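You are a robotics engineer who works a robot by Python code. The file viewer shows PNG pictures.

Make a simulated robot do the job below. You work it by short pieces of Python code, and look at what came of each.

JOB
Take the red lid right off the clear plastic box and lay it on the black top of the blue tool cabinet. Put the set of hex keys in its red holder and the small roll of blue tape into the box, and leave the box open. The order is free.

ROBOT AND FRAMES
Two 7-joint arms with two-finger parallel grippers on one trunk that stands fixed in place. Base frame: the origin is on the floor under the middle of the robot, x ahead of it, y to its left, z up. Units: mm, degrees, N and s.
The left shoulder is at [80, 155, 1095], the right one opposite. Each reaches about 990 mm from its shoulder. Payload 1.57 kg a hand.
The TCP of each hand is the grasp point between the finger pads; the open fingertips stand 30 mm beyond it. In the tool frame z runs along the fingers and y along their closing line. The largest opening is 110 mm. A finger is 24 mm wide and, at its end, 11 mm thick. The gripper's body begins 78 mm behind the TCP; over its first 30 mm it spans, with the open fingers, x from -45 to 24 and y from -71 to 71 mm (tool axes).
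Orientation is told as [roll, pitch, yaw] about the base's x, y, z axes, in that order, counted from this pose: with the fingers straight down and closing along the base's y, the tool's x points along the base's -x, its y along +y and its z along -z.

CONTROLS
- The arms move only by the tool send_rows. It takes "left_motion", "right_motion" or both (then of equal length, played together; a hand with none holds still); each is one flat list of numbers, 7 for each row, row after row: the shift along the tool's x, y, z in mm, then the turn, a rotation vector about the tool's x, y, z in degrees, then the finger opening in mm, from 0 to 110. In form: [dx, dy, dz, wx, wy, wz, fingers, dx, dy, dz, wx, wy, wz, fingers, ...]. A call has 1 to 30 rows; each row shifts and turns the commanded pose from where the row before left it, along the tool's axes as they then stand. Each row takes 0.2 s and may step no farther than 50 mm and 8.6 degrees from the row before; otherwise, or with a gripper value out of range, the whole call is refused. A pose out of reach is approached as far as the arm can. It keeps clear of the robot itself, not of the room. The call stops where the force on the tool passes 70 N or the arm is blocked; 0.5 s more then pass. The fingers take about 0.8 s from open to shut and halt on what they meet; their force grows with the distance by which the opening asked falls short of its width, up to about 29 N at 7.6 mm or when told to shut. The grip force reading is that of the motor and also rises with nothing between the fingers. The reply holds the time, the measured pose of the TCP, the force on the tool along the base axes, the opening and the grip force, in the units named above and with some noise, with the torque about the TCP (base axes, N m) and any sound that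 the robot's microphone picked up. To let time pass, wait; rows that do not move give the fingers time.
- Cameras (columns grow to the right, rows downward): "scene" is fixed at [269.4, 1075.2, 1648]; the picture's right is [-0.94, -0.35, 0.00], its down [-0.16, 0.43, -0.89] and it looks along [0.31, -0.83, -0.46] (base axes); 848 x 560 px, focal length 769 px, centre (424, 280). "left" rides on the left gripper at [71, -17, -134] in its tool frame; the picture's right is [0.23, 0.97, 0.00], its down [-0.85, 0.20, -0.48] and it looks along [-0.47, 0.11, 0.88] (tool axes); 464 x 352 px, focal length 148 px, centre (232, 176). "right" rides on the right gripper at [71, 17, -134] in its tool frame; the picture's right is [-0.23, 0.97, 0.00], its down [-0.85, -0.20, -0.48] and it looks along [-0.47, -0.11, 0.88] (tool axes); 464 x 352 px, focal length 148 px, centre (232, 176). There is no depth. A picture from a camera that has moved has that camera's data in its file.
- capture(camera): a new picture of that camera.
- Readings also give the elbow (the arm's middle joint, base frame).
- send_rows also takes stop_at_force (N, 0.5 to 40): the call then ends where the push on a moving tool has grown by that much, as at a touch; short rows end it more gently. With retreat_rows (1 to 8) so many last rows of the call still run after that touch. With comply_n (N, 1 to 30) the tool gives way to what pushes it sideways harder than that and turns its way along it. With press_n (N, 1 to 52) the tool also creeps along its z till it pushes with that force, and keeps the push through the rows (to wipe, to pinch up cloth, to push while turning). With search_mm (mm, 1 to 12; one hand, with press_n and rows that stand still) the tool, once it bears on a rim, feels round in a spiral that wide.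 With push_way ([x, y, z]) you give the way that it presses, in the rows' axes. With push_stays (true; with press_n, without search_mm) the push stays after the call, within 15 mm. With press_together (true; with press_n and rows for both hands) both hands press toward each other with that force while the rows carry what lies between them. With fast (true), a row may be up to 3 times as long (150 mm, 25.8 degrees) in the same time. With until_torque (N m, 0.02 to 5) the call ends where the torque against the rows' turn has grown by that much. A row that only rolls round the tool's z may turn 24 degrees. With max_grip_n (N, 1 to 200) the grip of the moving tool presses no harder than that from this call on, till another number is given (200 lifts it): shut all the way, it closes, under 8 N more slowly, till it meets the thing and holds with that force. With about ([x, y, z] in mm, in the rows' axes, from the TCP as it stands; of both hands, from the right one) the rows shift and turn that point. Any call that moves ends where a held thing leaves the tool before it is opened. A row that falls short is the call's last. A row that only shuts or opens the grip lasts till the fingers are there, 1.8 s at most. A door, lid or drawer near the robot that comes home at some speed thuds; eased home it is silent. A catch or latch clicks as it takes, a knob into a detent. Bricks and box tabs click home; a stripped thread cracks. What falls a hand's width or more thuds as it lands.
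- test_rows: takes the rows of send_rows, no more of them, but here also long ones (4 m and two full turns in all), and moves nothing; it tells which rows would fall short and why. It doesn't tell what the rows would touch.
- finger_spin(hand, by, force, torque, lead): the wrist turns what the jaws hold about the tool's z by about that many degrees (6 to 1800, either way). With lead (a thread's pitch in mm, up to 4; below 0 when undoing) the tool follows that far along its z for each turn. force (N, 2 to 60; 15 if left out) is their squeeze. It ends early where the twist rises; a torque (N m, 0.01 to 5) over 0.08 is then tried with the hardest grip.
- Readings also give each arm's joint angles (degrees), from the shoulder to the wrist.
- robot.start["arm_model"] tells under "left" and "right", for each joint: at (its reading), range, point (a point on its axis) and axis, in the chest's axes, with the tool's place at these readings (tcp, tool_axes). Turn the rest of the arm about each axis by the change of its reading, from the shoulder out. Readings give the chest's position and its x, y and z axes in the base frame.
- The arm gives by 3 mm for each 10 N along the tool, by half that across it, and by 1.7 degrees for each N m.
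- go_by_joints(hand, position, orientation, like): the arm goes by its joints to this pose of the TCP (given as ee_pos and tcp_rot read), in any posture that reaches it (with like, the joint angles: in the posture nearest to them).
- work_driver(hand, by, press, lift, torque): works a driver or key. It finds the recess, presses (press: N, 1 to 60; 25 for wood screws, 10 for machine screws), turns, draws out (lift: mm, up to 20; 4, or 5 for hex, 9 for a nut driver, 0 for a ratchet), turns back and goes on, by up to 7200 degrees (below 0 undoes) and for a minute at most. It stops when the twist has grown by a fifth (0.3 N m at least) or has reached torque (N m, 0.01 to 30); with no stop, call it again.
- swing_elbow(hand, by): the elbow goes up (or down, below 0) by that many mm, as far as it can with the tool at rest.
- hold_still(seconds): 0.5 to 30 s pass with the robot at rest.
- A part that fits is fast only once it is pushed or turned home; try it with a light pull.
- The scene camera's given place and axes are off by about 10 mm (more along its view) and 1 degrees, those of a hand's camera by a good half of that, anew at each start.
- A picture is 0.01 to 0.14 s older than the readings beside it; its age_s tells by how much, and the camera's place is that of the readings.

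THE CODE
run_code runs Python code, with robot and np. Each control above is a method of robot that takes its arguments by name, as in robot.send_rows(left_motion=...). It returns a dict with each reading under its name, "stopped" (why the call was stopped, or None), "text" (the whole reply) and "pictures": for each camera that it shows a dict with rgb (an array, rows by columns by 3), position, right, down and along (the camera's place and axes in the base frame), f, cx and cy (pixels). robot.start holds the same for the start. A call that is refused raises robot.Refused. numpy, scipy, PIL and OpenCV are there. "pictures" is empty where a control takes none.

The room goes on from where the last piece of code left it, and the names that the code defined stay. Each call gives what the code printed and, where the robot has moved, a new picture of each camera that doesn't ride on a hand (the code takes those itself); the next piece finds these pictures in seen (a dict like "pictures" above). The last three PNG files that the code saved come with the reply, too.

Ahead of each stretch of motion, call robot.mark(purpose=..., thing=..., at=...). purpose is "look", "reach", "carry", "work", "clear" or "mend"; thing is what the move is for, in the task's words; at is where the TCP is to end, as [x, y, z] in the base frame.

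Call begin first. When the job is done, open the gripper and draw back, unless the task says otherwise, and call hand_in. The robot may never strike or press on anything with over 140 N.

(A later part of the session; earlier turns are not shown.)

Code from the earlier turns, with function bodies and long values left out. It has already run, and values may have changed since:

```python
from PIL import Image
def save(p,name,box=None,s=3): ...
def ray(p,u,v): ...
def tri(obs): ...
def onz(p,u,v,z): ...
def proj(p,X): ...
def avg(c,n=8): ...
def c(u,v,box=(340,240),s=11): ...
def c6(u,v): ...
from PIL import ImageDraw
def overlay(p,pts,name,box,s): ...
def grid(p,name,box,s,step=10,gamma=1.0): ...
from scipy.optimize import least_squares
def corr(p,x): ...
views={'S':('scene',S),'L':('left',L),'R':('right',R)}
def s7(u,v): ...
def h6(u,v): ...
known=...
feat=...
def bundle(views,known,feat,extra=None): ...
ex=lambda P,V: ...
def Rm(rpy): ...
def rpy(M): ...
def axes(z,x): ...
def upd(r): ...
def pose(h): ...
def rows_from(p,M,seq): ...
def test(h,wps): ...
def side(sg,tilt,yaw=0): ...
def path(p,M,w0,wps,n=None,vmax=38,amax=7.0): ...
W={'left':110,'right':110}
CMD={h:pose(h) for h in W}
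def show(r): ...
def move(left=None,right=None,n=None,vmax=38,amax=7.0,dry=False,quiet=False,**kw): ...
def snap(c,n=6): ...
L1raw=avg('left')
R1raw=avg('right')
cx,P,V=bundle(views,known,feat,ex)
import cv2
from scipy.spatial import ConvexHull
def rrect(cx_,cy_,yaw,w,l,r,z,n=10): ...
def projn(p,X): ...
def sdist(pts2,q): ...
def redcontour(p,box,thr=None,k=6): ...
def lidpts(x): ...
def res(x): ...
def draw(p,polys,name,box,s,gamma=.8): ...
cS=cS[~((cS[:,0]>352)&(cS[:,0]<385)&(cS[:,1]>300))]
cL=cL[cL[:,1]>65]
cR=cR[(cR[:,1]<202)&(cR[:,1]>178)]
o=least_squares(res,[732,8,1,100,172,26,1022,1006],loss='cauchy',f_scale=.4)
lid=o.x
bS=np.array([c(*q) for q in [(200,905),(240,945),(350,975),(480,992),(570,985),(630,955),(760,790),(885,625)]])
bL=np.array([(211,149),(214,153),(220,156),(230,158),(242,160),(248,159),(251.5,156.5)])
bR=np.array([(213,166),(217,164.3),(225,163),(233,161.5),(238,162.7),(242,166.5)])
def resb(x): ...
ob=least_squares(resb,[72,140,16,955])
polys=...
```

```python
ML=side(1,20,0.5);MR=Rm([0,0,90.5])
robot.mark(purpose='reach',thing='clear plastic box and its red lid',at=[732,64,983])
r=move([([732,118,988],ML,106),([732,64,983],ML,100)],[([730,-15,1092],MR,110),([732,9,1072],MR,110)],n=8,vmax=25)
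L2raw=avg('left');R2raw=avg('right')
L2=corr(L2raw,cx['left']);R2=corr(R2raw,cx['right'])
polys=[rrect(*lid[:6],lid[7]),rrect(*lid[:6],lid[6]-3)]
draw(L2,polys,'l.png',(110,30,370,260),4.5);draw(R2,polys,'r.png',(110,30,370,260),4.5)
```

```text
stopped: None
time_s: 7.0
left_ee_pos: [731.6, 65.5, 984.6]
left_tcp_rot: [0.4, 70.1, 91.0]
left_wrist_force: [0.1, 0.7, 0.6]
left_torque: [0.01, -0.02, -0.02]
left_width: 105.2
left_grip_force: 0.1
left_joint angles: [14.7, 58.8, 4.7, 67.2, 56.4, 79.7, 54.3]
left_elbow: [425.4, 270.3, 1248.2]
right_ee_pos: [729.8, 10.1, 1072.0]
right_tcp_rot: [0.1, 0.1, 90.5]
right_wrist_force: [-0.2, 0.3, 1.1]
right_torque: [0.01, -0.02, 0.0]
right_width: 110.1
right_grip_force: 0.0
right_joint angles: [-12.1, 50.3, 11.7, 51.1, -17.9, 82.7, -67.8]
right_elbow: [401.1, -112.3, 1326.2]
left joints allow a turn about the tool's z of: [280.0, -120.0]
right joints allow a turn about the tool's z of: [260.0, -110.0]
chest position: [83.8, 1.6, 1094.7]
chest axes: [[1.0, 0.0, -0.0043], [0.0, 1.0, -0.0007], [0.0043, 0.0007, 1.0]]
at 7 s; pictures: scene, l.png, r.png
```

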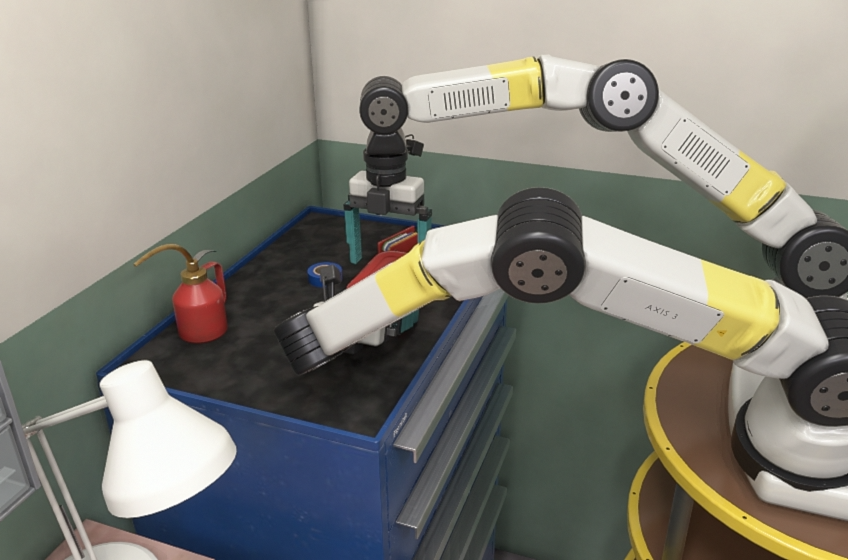

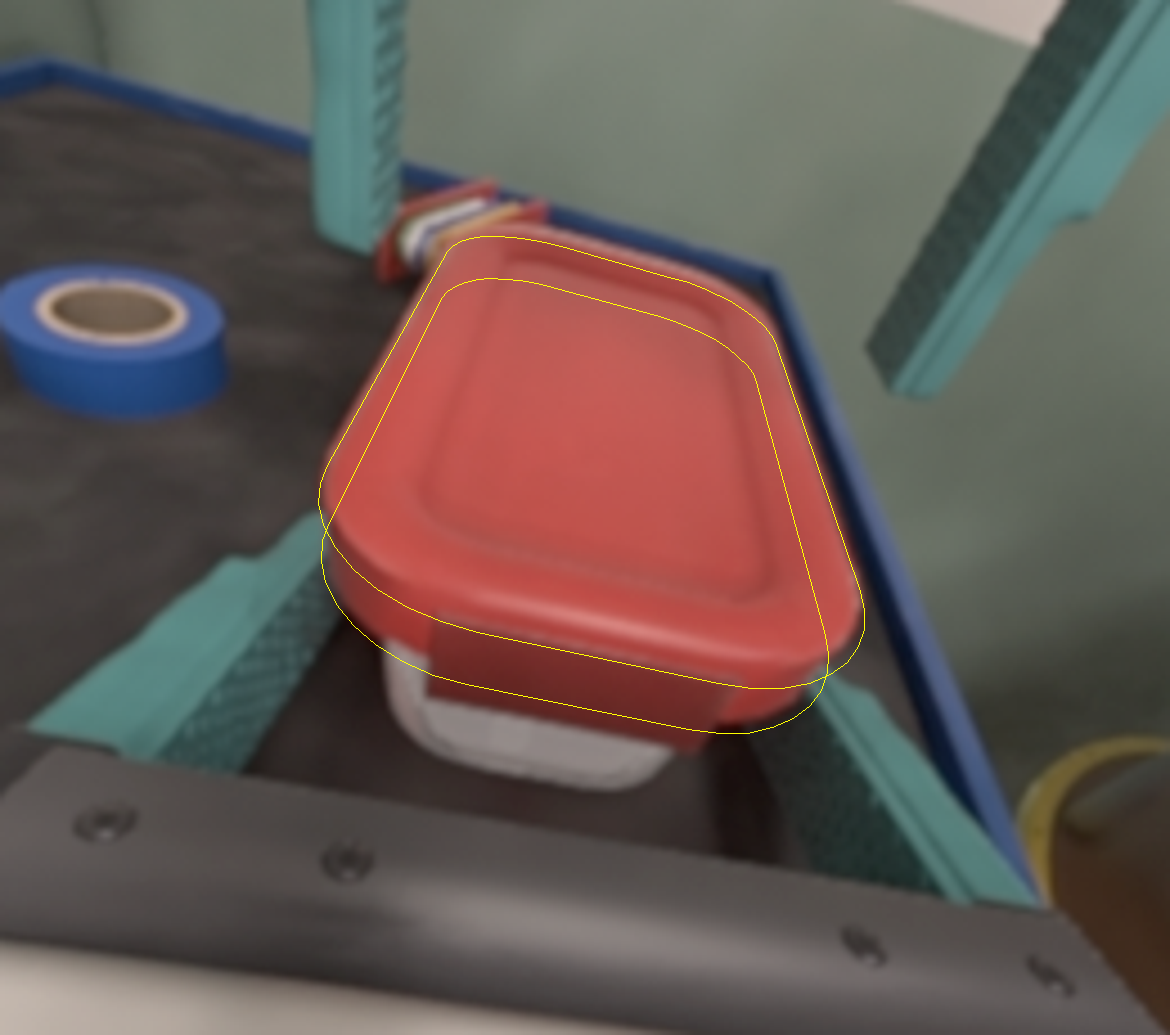

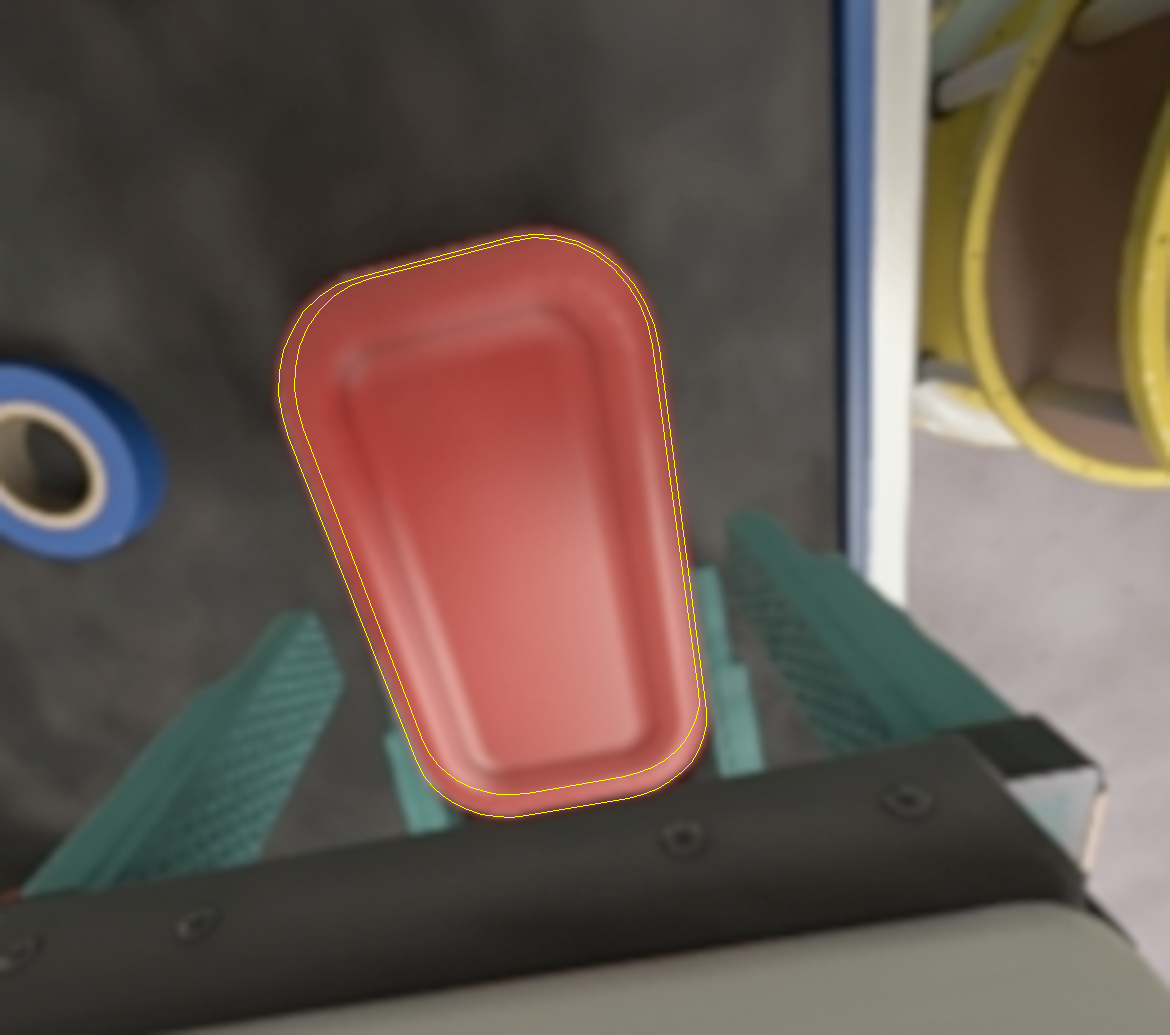

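```python
robot.mark(purpose='reach',thing='red lid',at=[732,10,1034])
pl,Ml=CMD['left']
r=move([(pl,Ml,80),(pl+[0,0,-1],Ml,60)],[([733.5,9,1035],MR,110)],n=5,max_grip_n=25)
L3=snap('left');draw(L3,[],'l.png',(110,30,370,260),4.5)
```

```text
stopped: None
time_s: 8.3
left_ee_pos: [731.4, 65.0, 984.5]
left_tcp_rot: [-0.3, 70.1, 90.3]
left_wrist_force: [-0.9, -1.1, 2.9]
left_torque: [0.04, -0.05, 0.03]
left_width: 77.1
left_grip_force: 23.2
left_joint angles: [14.7, 58.8, 4.8, 67.3, 56.4, 79.7, 54.1]
left_elbow: [425.4, 270.3, 1248.2]
right_ee_pos: [731.9, 9.9, 1035.0]
right_tcp_rot: [0.2, 0.1, 90.5]
right_wrist_force: [0.2, -0.3, -0.2]
right_torque: [0.0, 0.02, 0.0]
right_width: 110.1
right_grip_force: 0.0
right_joint angles: [-11.4, 51.6, 11.5, 54.5, -18.2, 78.0, -67.3]
right_elbow: [406.5, -115.2, 1319.8]
left joints allow a turn about the tool's z of: [280.0, -120.0]
right joints allow a turn about the tool's z of: [260.0, -110.0]
chest position: [83.7, 1.6, 1094.7]
chest axes: [[1.0, 0.0, -0.0042], [0.0, 1.0, -0.0006], [0.0042, 0.0006, 1.0]]
at 8 s; pictures: scene, l.png
```

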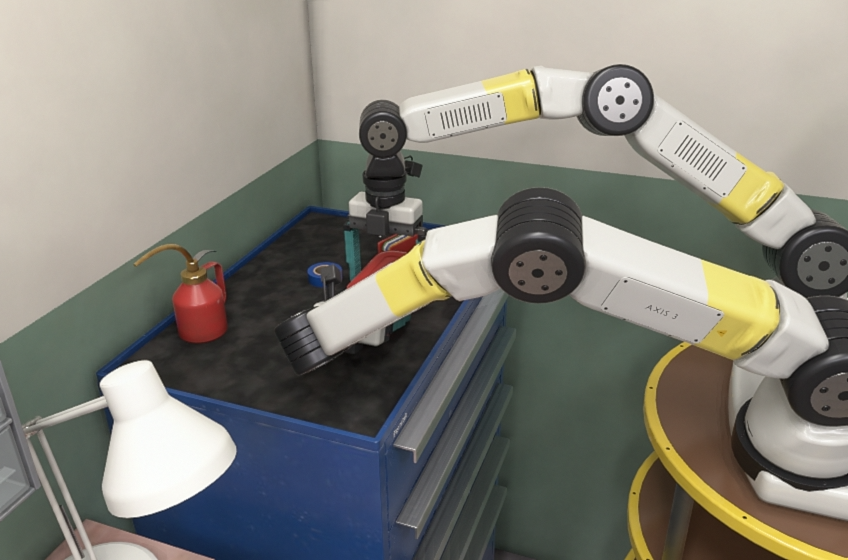

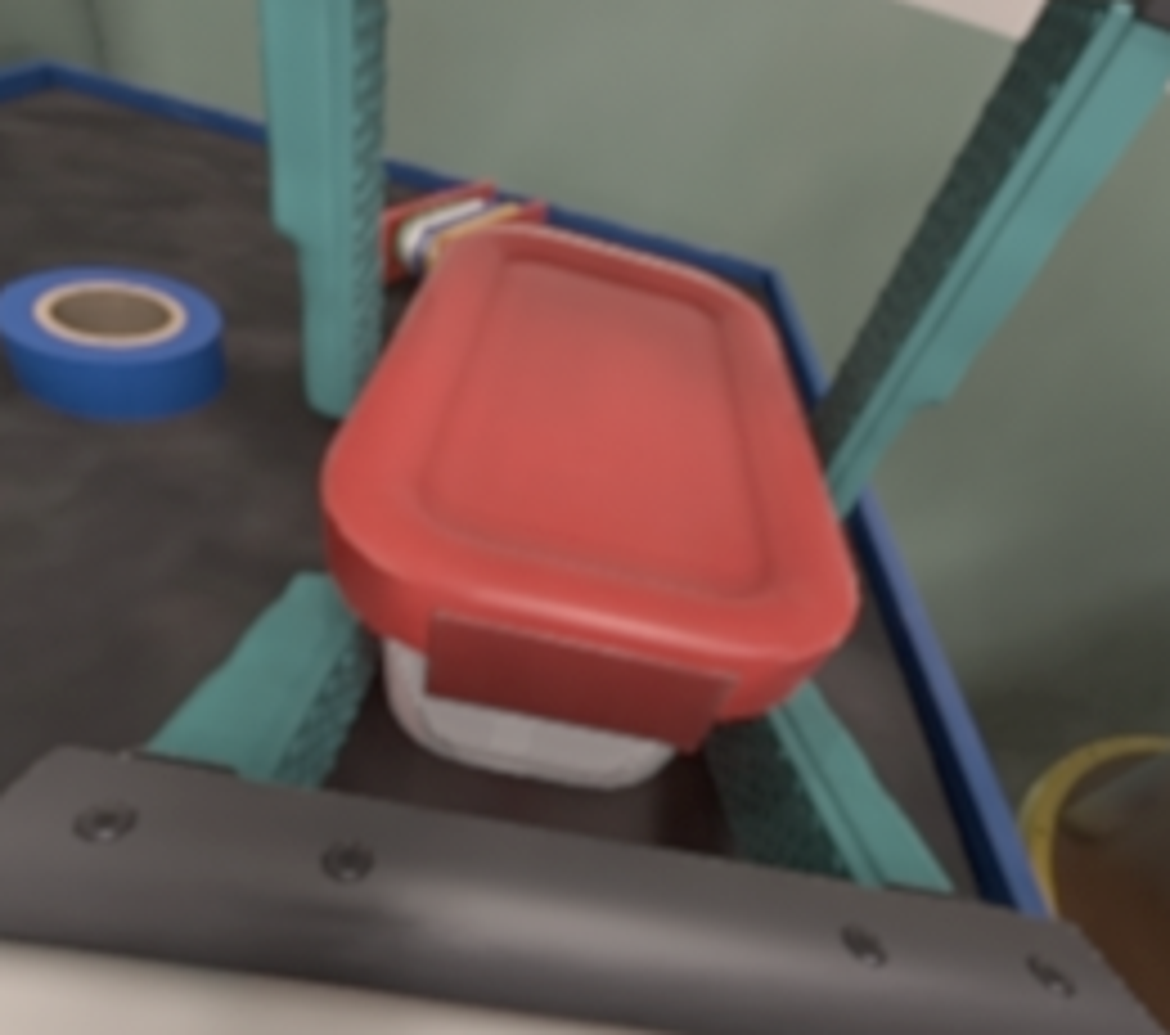

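```python
def grip(h,w,**kw):
    r=upd(robot.send_rows(**{h+'_motion':[0,0,0,0,0,0,w]},**kw));W[h]=w
    print(h,'width',r[h+'_width'],'grip',r[h+'_grip_force'],'F',r[h+'_wrist_force'],r['stopped']);return r
r=grip('right',80)
if 90<r['right_width']<104:
    robot.mark(purpose='work',thing='red lid',at=[732,10,1055])
    r=move(right=[([733.5,9,1055],MR,80)],n=5,stop_at_force=12)
L3=snap('left');draw(L3,[],'l.png',(110,30,370,260),4.5)
```

```text
right width 97.1 grip 22.9 F [-3.0, 1.2, -0.5] None
stopped: None
time_s: 11.1
left_ee_pos: [732.3, 65.1, 984.1]
left_tcp_rot: [-0.1, 70.2, 90.4]
left_wrist_force: [1.5, -0.7, 3.1]
left_torque: [-0.03, -0.01, 0.01]
left_width: 77.1
left_grip_force: 22.8
left_joint angles: [14.8, 58.8, 4.8, 67.3, 56.5, 79.6, 54.1]
left_elbow: [425.4, 270.3, 1248.2]
right_ee_pos: [732.1, 9.9, 1055.7]
right_tcp_rot: [0.2, 0.3, 90.5]
right_wrist_force: [0.0, 0.1, -0.6]
right_torque: [-0.03, -0.02, 0.03]
right_width: 97.1
right_grip_force: 22.8
right_joint angles: [-11.9, 51.2, 11.6, 52.0, -18.0, 80.9, -67.7]
right_elbow: [404.7, -117.0, 1321.1]
right joints allow a turn about the tool's z of: [260.0, -110.0]
chest position: [83.8, 1.6, 1094.7]
chest axes: [[1.0, 0.0, -0.0043], [0.0, 1.0, -0.0007], [0.0043, 0.0007, 1.0]]
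heard: pop
at 11 s; pictures: scene, l.png
```

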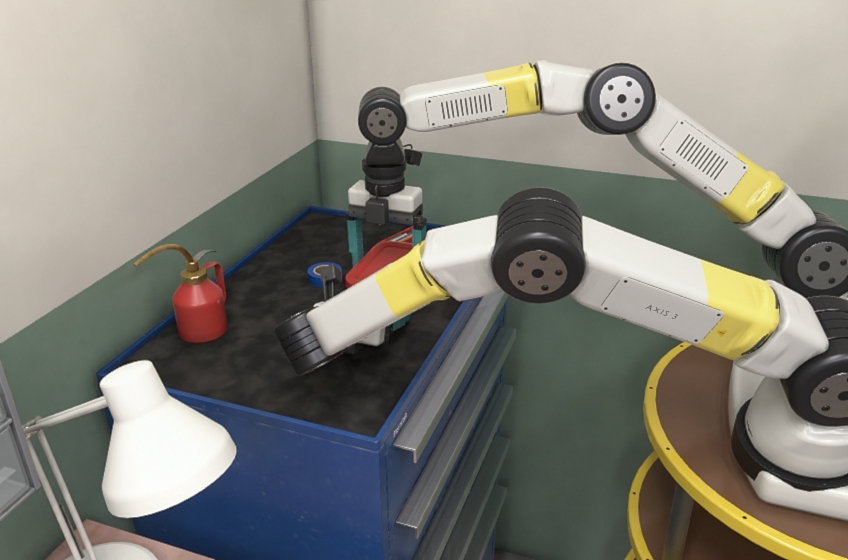

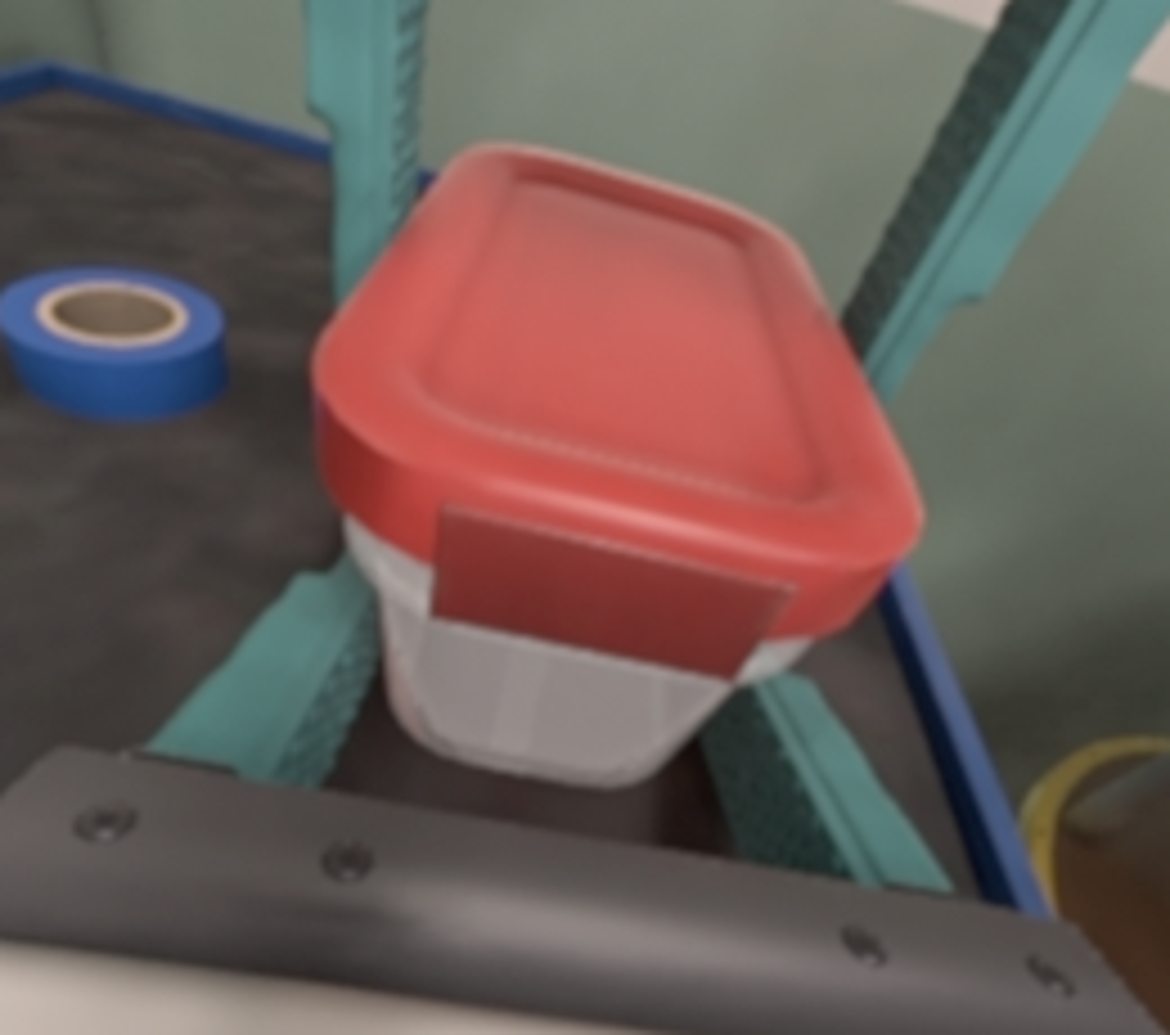

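```python
robot.mark(purpose='carry',thing='red lid',at=[691,-200,988])
r=move(right=[([728,-20,1072],MR,80),([700,-160,1062],MR,80),([692,-200,1025],MR,80),([692,-200,1000],MR,80)],vmax=30,quiet=True)
print(r['stopped'],r['right_ee_pos'],r['right_wrist_force'],r['right_elbow'])
r=move(right=[([692,-200,982],MR,80)],n=6,stop_at_force=3)
L4raw=avg('left');L4=corr(L4raw,cx['left']);R4raw=avg('right');R4=corr(R4raw,cx['right'])
grid(L4,'l.png',(150,30,330,220),6,20,.8);grid(R4,'r.png',(0,0,464,260),3,20,.8)
```

```text
None [688.0, -199.8, 1001.3] [-0.2, -0.2, 0.2] [356.2, -231.1, 1364.9]
stopped: stopped in row 4 (right hand): the force on the tool changed by as much as was asked; the commanded pose now lies on the row's line, as far along as the tool got
time_s: 15.2
left_ee_pos: [730.8, 65.2, 983.9]
left_tcp_rot: [-0.2, 70.1, 90.4]
left_wrist_force: [-0.8, -0.3, 0.4]
left_torque: [-0.04, -0.03, -0.01]
left_width: 77.1
left_grip_force: 22.4
left_joint angles: [14.8, 58.9, 4.8, 67.1, 56.4, 79.7, 54.1]
left_elbow: [422.1, 269.1, 1249.8]
right_ee_pos: [690.5, -200.7, 995.2]
right_tcp_rot: [0.2, 0.3, 90.5]
right_wrist_force: [0.4, 0.2, -0.5]
right_torque: [0.02, 0.01, -0.02]
right_width: 97.1
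right_grip_force: 22.6
right_joint angles: [8.3, 40.0, 10.3, 77.9, -17.8, 63.6, -82.7]
right_elbow: [362.1, -232.6, 1362.1]
right joints allow a turn about the tool's z of: [300.0, -100.0]
chest position: [83.7, 1.1, 1094.7]
chest axes: [[1.0, 0.0, -0.0042], [0.0, 1.0, -0.0001], [0.0042, 0.0001, 1.0]]
stopped in row 4 (right hand): the force on the tool changed by as much as was asked; the commanded pose now lies on the row's line, as far along as the tool got
at 15 s; pictures: scene, l.png, r.png
```

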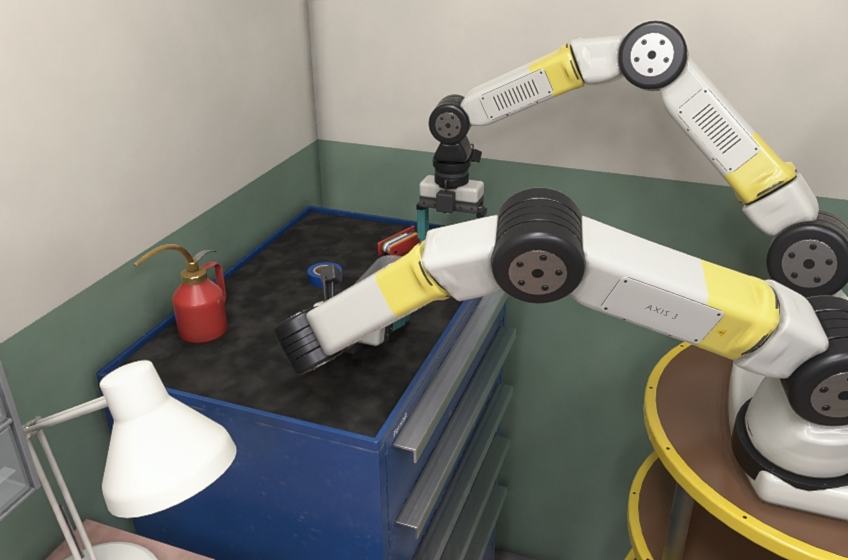

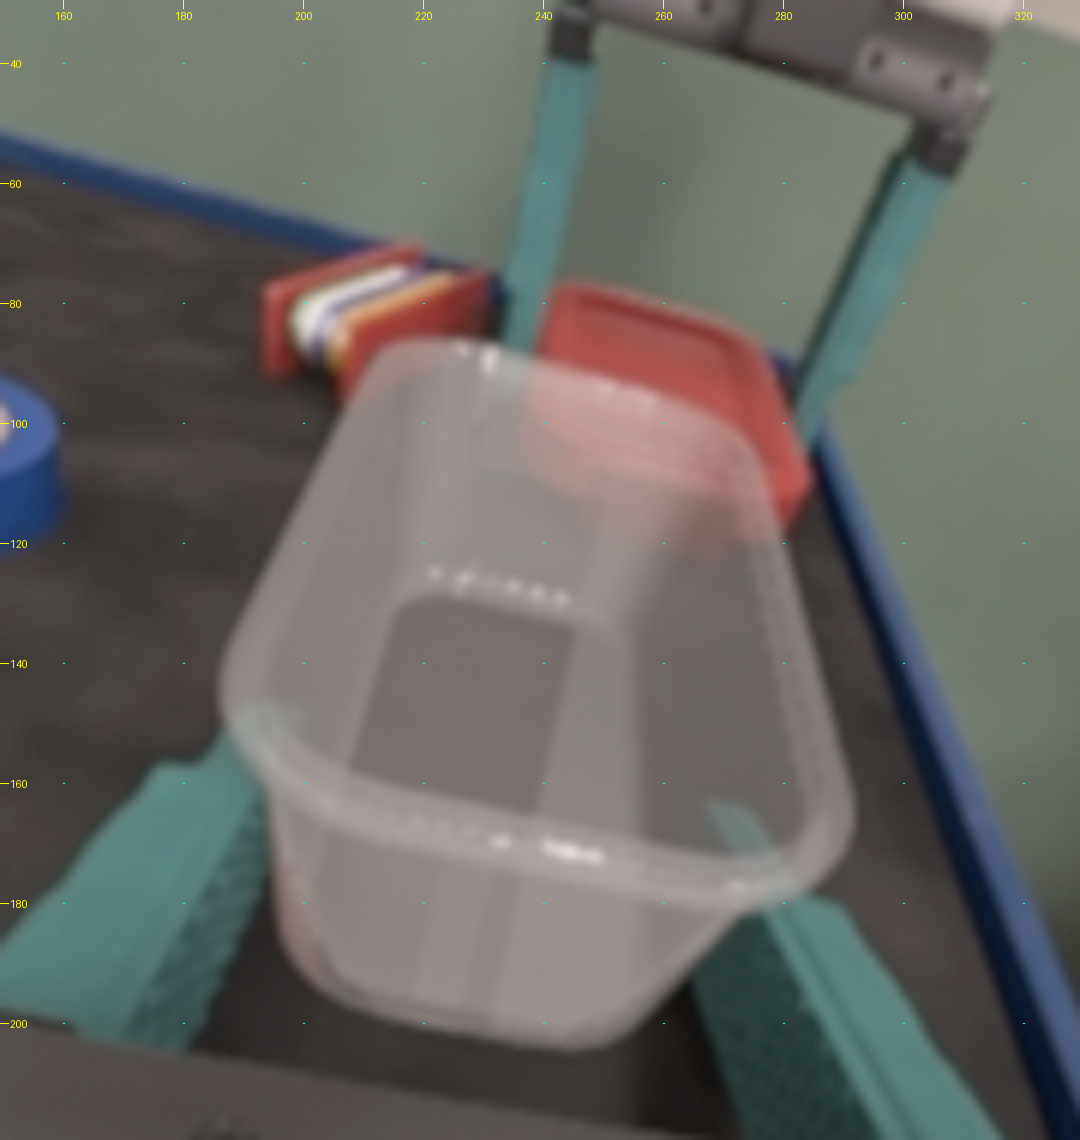

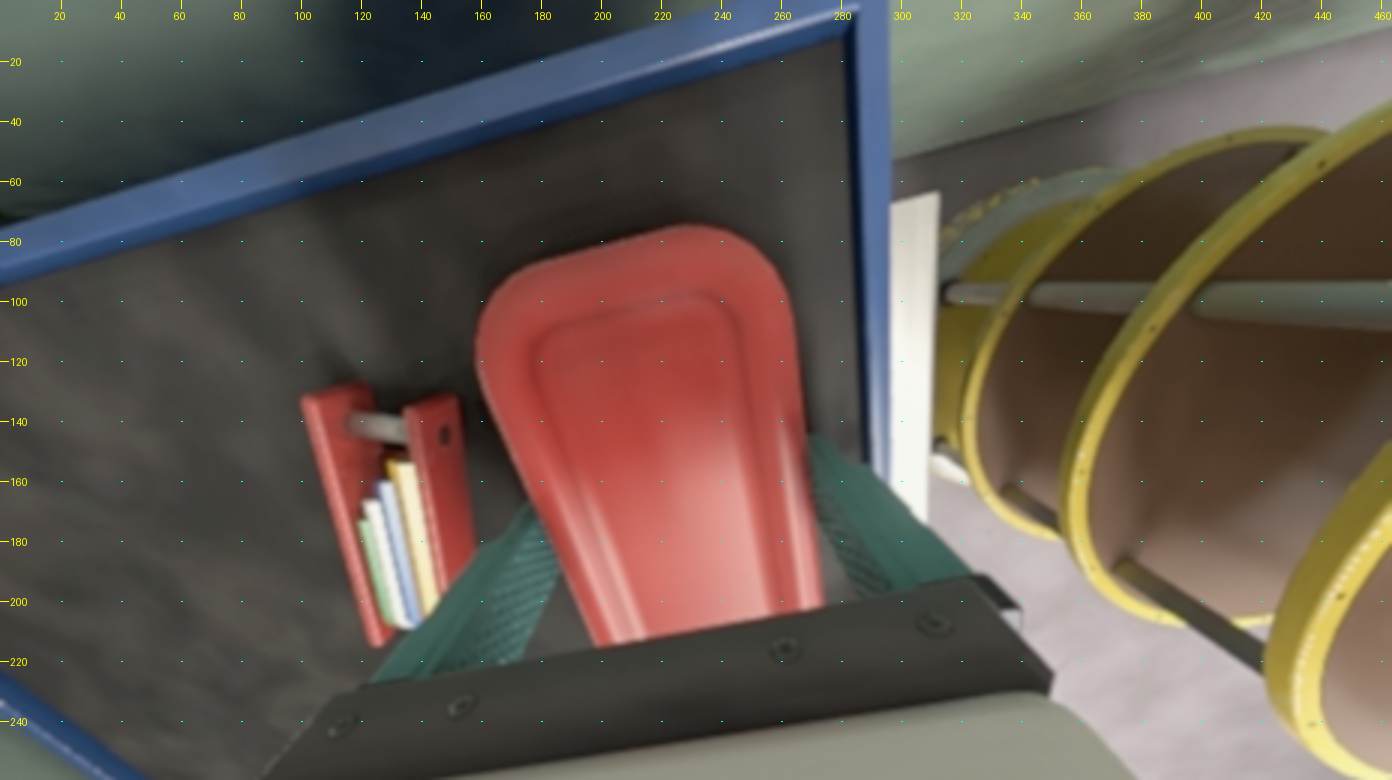

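```python
views.update({'L2':('left',L2raw),'R2':('right',R2raw),'L4':('left',L4raw),'R4':('right',R4raw)})
grid(R4,'r.png',(85,110,185,230),9,10,.7)
grid(L4,'l.png',(110,60,240,135),9,10,.7)
grid(R2,'s.png',(75,95,165,170),10,10,.7)
```

```text
at 15 s; pictures: r.png, l.png, s.png
```

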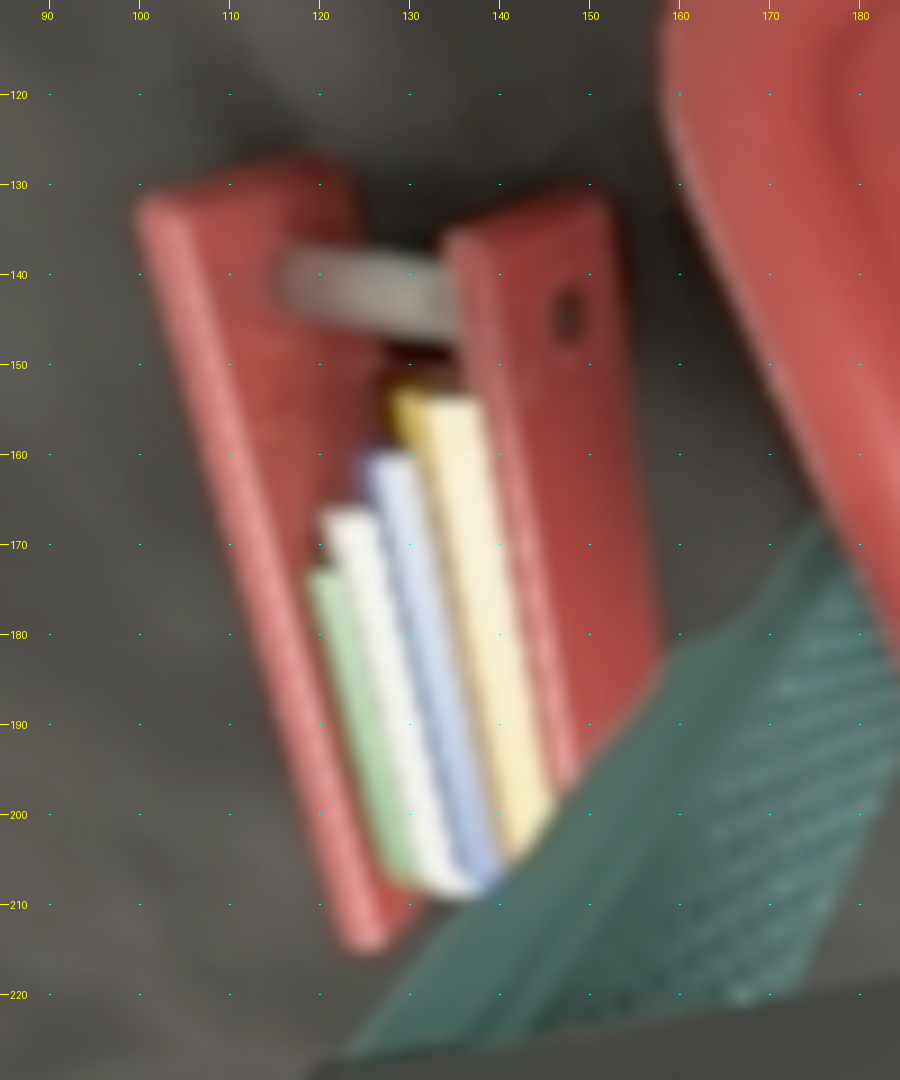

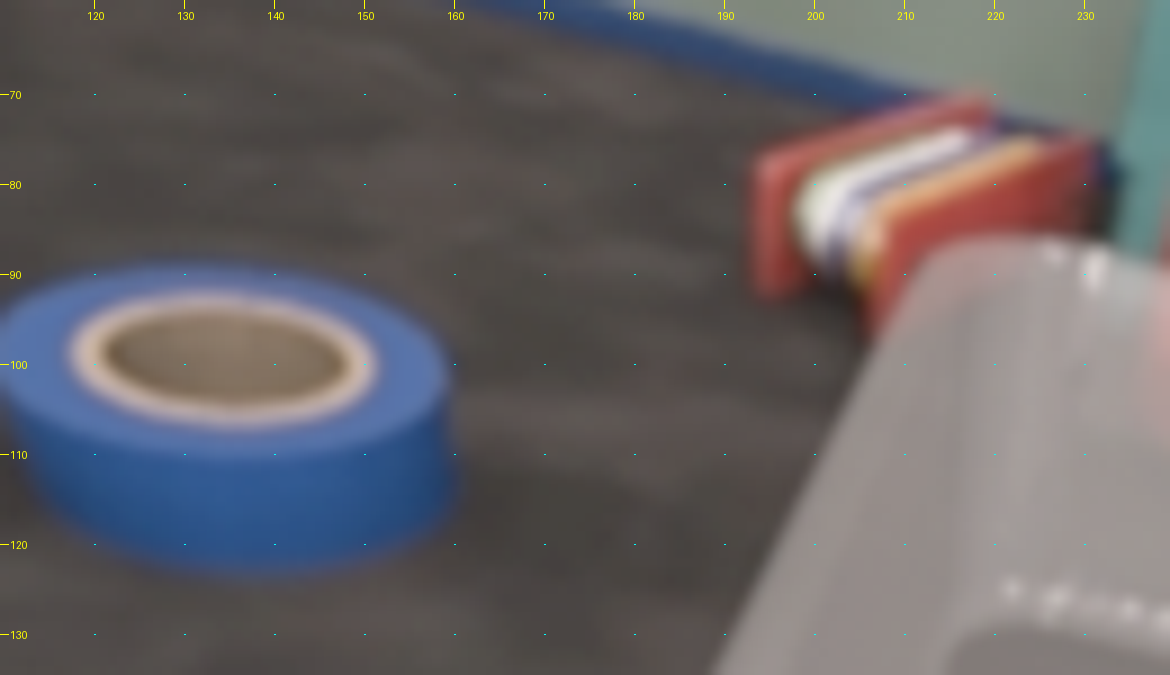

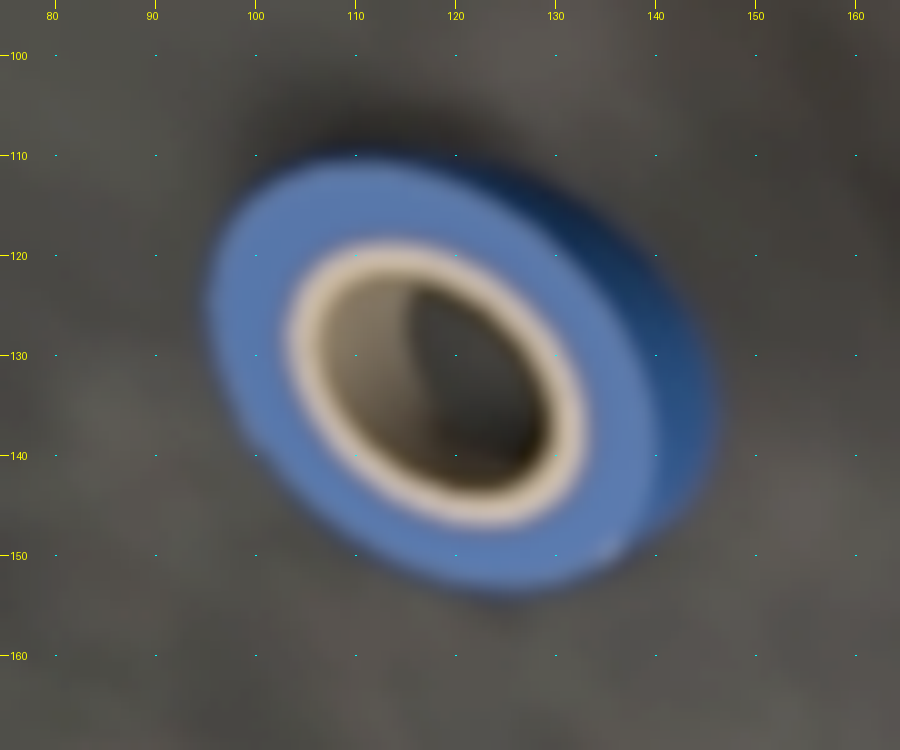

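```python
feat['hexc1'].update({'R4':(135.5,135.5),'L4':(230.3,75.3)})
feat['hexc2'].update({'R4':(101.5,132),'L4':(218.3,70.7)})
feat['hexc3'].update({'R4':(125,214.7),'L4':(194.7,77.7)})
feat['hexpin'].update({'R4':(147.7,144.6)})
feat['hexc4']={'R1':(172.3,126.7),'L4':(207.5,84.5)}
feat['hexb1']={'R4':(152,131),'S':c6(876,262)}
feat['tape'].update({'L4':(134.5,99.2),'R2':(118.5,133.6)})
feat['c_fr'].update({'R4':(294,-8)}) if False else None
cx,P,V=bundle(views,known,feat,ex)
def circ(x,y,z,r,n=40):
    a=np.linspace(0,2*np.pi,n,endpoint=False);return np.c_[x+r*np.cos(a),y+r*np.sin(a),np.full(n,z)]
tR=np.array([(95,125),(99,115),(110,109.5),(122,110.5),(135,117.5),(143.5,127),(146.7,136),(143.5,146),(135,151.5),(125,153.7),(112,150.5),(100,139.5)])
tL=np.array([(120,90),(133,88.5),(148,91),(157,96.5),(160.7,113),(153,120.5),(138,123.5),(122,121),(113.5,114)])
def rest(x):
    X=np.r_[circ(x[0],x[1],x[2],x[4]),circ(x[0],x[1],x[3],x[4])]
    return np.r_[sdist(projn(V['R2'],X),tR),sdist(projn(V['L4'],X),tL),x[2]-P['tape'][2]]
ot=least_squares(rest,[888,-52,974,955,31]);print('tape',ot.x,ot.fun)
rimL=np.array([(212,88),(223,85.5),(250,92),(268,99),(276,106),(284,133),(291.5,163),(289,173),(186,145),(189,134),(200,110)])
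def resr(x):
    return np.r_[sdist(projn(V['L4'],rrect(x[0],x[1],x[2],x[3],x[4],26,x[5])),rimL),(x[5]-1021)/1,(x[1]-10)/2]
orr=least_squares(resr,[732,10,0.5,94,166,1021]);print('rim',orr.x,orr.fun)
b=orr.x
draw(V['L4'],[rrect(*b[:5],26,b[5]),rrect(*b[:3],b[3]-12,b[4]-12,20,b[5]),rrect(*b[:3],70,142,18,959)],'l.png',(150,30,330,220),6)
```

```text
scene [-0.82  3.5  14.57 -1.33 -0.16  0.13]
left [-2.63  0.47  3.92 -0.    0.43 -0.  ]
right [ 7.5  -0.96  0.21 -0.44  0.19 -0.21]
c_fl [608.5 346.7 964.6] {'S': [0.1, -0.1], 'L': [1.1, 1.1], 'R': [-0.6, -0.4]}
c_fr [ 609.6 -331.4  964.6] {'L': [-0.2, -0.4], 'R': [0.5, 0.4], 'L1': [-0.2, 0.1]}
c_bl [1064.2  351.   964.6] {'S': [-0.1, -0.2], 'R': [0.0, -1.5]}
h1l [573.7 299.3 923. ] {'S': [0.3, 0.2], 'L': [-0.7, 0.4], 'R': [0.2, -0.7]}
h1l2 [605.2 303.3 926.1] {'S': [0.1, 0.1], 'L': [-0.0, -0.2], 'R': [0.1, 0.6]}
h2l [572.9 301.1 777.1] {'S': [-0.3, 0.2], 'L': [-0.5, 0.2], 'R': [-0.2, 0.3]}
h1r [ 574.4 -284.3  922.8] {'S': [0.4, -0.2], 'L': [0.2, -0.6], 'R': [0.0, 0.6]}
h2r [ 573.5 -283.6  776.9] {'S': [0.3, -0.3], 'L': [0.1, 0.2], 'R': [0.3, 0.1]}
h3r [ 574.  -284.5  626.9] {'S': [-0.4, -0.0], 'L': [0.1, -0.3], 'R': [0.3, 0.3]}
key [ 604.3 -275.7  947.7] {'S': [-0.4, 0.2], 'L': [-0.6, -0.3], 'R': [0.4, -0.1]}
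hexpin [ 765.4 -244.5  971.7] {'S': [0.4, -0.0], 'L': [0.4, 0.3], 'R4': [-0.1, -0.0]}
hexc1 [ 764.5 -257.2  984.4] {'S': [-0.2, 0.1], 'L': [0.5, 0.3], 'L1': [-0.3, 0.2], 'R1': [0.2, -0.5], 'R4': [0.0, 0.1], 'L4': [0.1, -0.5]}
hexc2 [ 794.3 -267.4  984.6] {'S': [-0.2, 0.1], 'L': [0.7, 0.1], 'L1': [-0.0, 0.3], 'R1': [0.2, 0.0], 'R4': [-0.2, -0.2], 'L4': [0.7, -0.6]}
hexc3 [ 830.  -168.4  985.4] {'S': [0.1, 0.1], 'L1': [0.2, 0.2], 'R1': [0.5, -0.3], 'R4': [-0.3, 0.2], 'L4': [-0.5, -0.1]}
tape [886.5 -49.4 974.7] {'S': [0.3, -0.1], 'L1': [-0.3, 0.0], 'R1': [1.6, 0.9], 'L4': [-0.4, 0.1], 'R2': [-0.1, -1.9]}
fl1 [ 756.6   96.1 1018.3] {'S': [0.2, -0.2], 'L1': [-0.1, 0.1]}
fl2 [ 707.9   93.3 1017.4] {'S': [-0.3, 1.0], 'L1': [0.3, -0.5]}
fl3 [707.6  94.7 999.1] {'S': [-0.1, 0.1], 'L1': [0.1, -0.1]}
fl4 [756.   95.9 999.8] {'S': [0.5, -0.5], 'L1': [-0.4, 0.4]}
hexc4 [ 801.1 -157.3  983.4] {'R1': [-0.1, 0.0], 'L4': [0.1, 0.0]}
hexb1 [ 763.3 -255.1  955.2] {'R4': [-0.0, 0.0], 'S': [0.0, 0.0]}
[('S', [-0.8, 0.5]), ('S', [-1.3, 0.6]), ('S', [0.3, -0.7]), ('S', [0.2, -0.3]), ('S', [0.3, -0.3]), ('S', [-0.2, -0.2]), ('S', [-0.2, 0.1]), ('L', [1.4, -0.3]), ('L', [0.6, 1.5]), ('L', [-0.5, -1.0]), ('L', [-0.6, 0.1]), ('R', [-0.1, -0.2]), ('R', [0.5, 0.0]), ('R', [-1.2, 0.5]), ('R', [-0.6, 1.2])]
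tape [886.19 -46.95 976.31 958.72  32.6 ] [ 0.44 -0.19  0.61 -1.   -1.64 -0.87  0.02  0.33  0.23  0.1   0.9   0.77
 -0.58  0.49  0.9   0.59  0.66  0.73  0.87  0.26 -2.18  1.62]
rim [ 733.5    12.83    0.11   87.12  161.09 1019.49] [-0.27 -0.38 -0.38 -0.76 -0.06  0.33 -0.33  0.25  0.33 -0.49  0.47 -1.51
  1.41]
at 15 s; pictures: l.png
```

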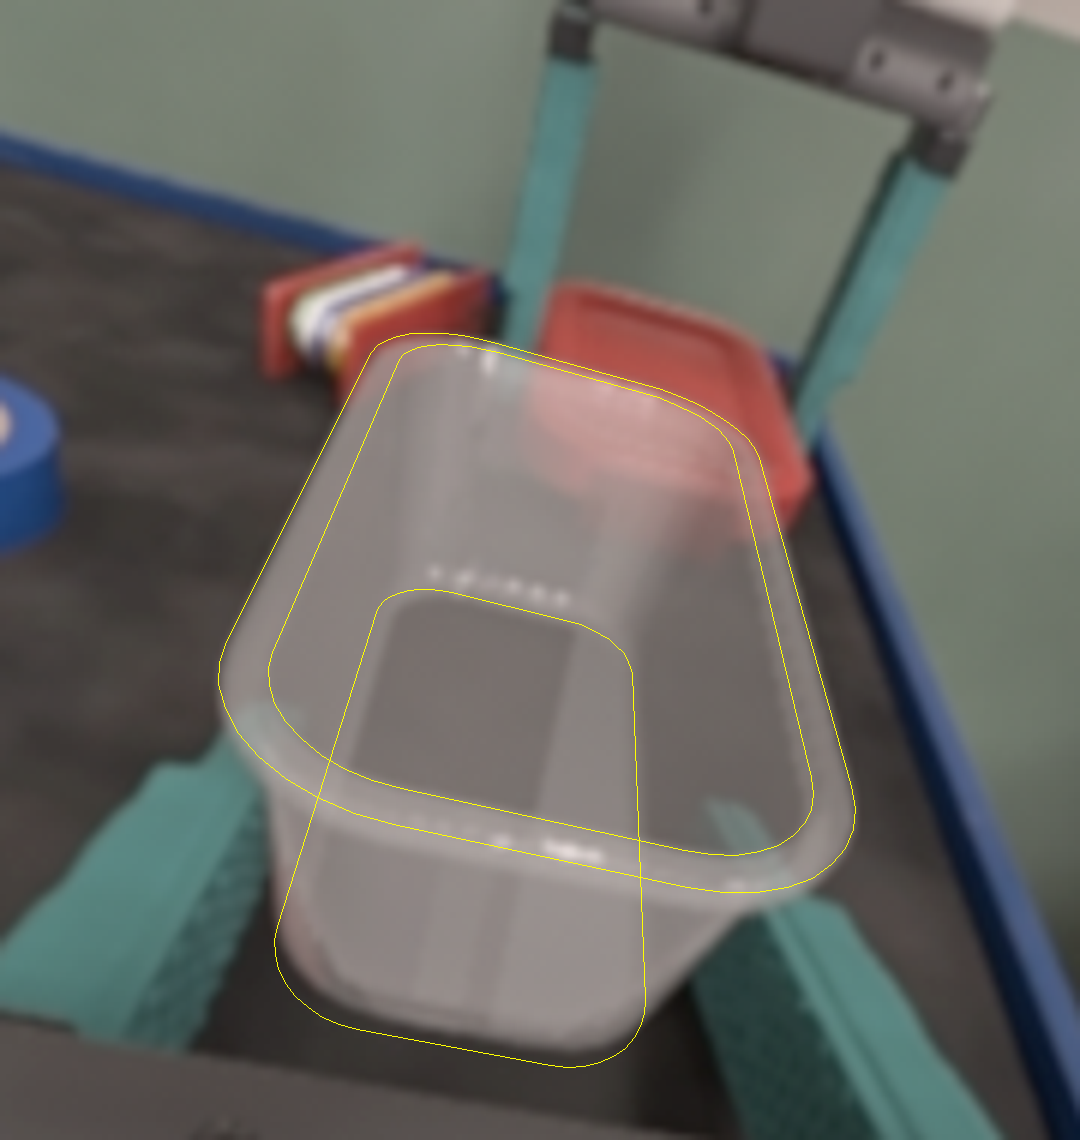

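```python
MH=Rm([0,0,70.1])
test('right',[([691,-200,1035],MR),([797.5,-212,1035],MH),([797.5,-212,998],MH),([795,-205,1040],MH),([760,-110,1085],MR),([733,10,1080],MR),([733,10,1000],MR)])
for t in (20,25,30):
    MT=Rm([0,-t,0]);print(t,MT[:,2])
    test('right',[([691,-200,1080],MR),([800,-30,1080],Rm([0,-t/2,45])),([870,-48,1035],MT),([880,-48,990],MT),([875,-48,1050],MT),([730,10,1080],MT),([727,10,1020],MT)])
```

```text
every row is in reach
20 [ 0.34  0.   -0.94]
every row is in reach
25 [ 0.42  0.   -0.91]
every row is in reach
30 [ 0.5   0.   -0.87]
every row is in reach
at 15 s; pictures: scene
```

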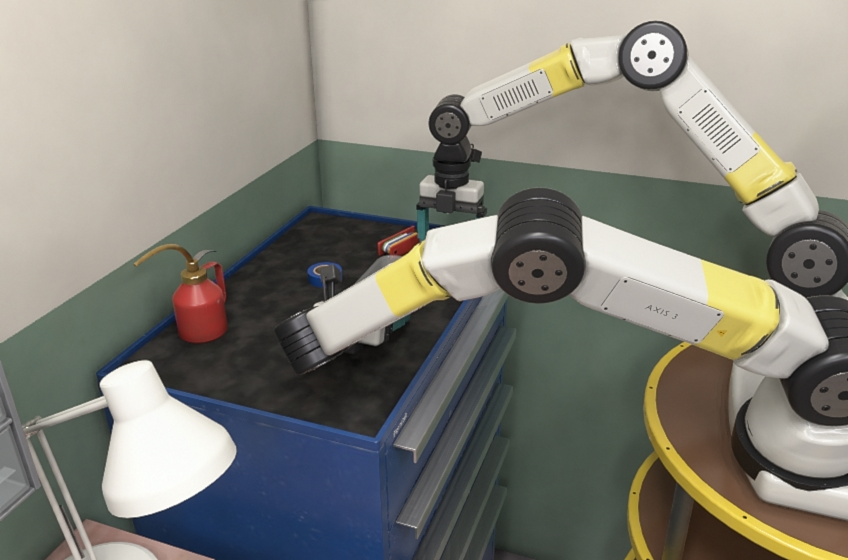

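```python
CMD['right']=(CMD['right'][0],MR)
robot.mark(purpose='clear',thing='red lid',at=[691,-200,1030])
grip('right',110)
robot.mark(purpose='reach',thing='set of hex keys in its red holder',at=[797.5,-212,998])
r=move(right=[([692,-200,1030],MR,110),([745,-206,1045],Rm([0,0,80]),85),([797.5,-212,1032],MH,62)],vmax=24)
R5=snap('right');L5=snap('left')
hexpoly=np.array([P['hexc1'],P['hexc2'],P['hexc3'],P['hexc4']])
draw(R5,[hexpoly],'r.png',(100,30,400,260),4);draw(L5,[],'l.png',(110,30,370,260),4)
```

```text
right width 110.0 grip 0.1 F [0.1, -0.7, -0.1] None
stopped: None
time_s: 18.9
left_ee_pos: [730.9, 65.2, 984.0]
left_tcp_rot: [-0.1, 70.1, 90.5]
left_wrist_force: [-0.3, -0.3, -0.1]
left_torque: [-0.01, -0.03, 0.01]
left_width: 77.1
left_grip_force: 22.7
left_joint angles: [14.7, 58.8, 4.8, 67.3, 56.4, 79.7, 54.1]
left_elbow: [421.9, 267.9, 1248.4]
right_ee_pos: [796.4, -212.1, 1030.0]
right_tcp_rot: [0.0, 0.2, 70.2]
right_wrist_force: [0.0, -0.6, -0.3]
right_torque: [0.01, 0.01, 0.02]
right_width: 62.0
right_grip_force: 0.1
right_joint angles: [3.7, 61.7, 6.5, 28.7, -14.9, 89.5, -70.6]
right_elbow: [443.2, -199.3, 1243.6]
right joints allow a turn about the tool's z of: [250.0, -100.0]
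chest position: [84.0, 1.1, 1094.7]
chest axes: [[1.0, 0.0, -0.0045], [0.0, 1.0, -0.0002], [0.0045, 0.0002, 1.0]]
at 19 s; pictures: scene, r.png, l.png
```

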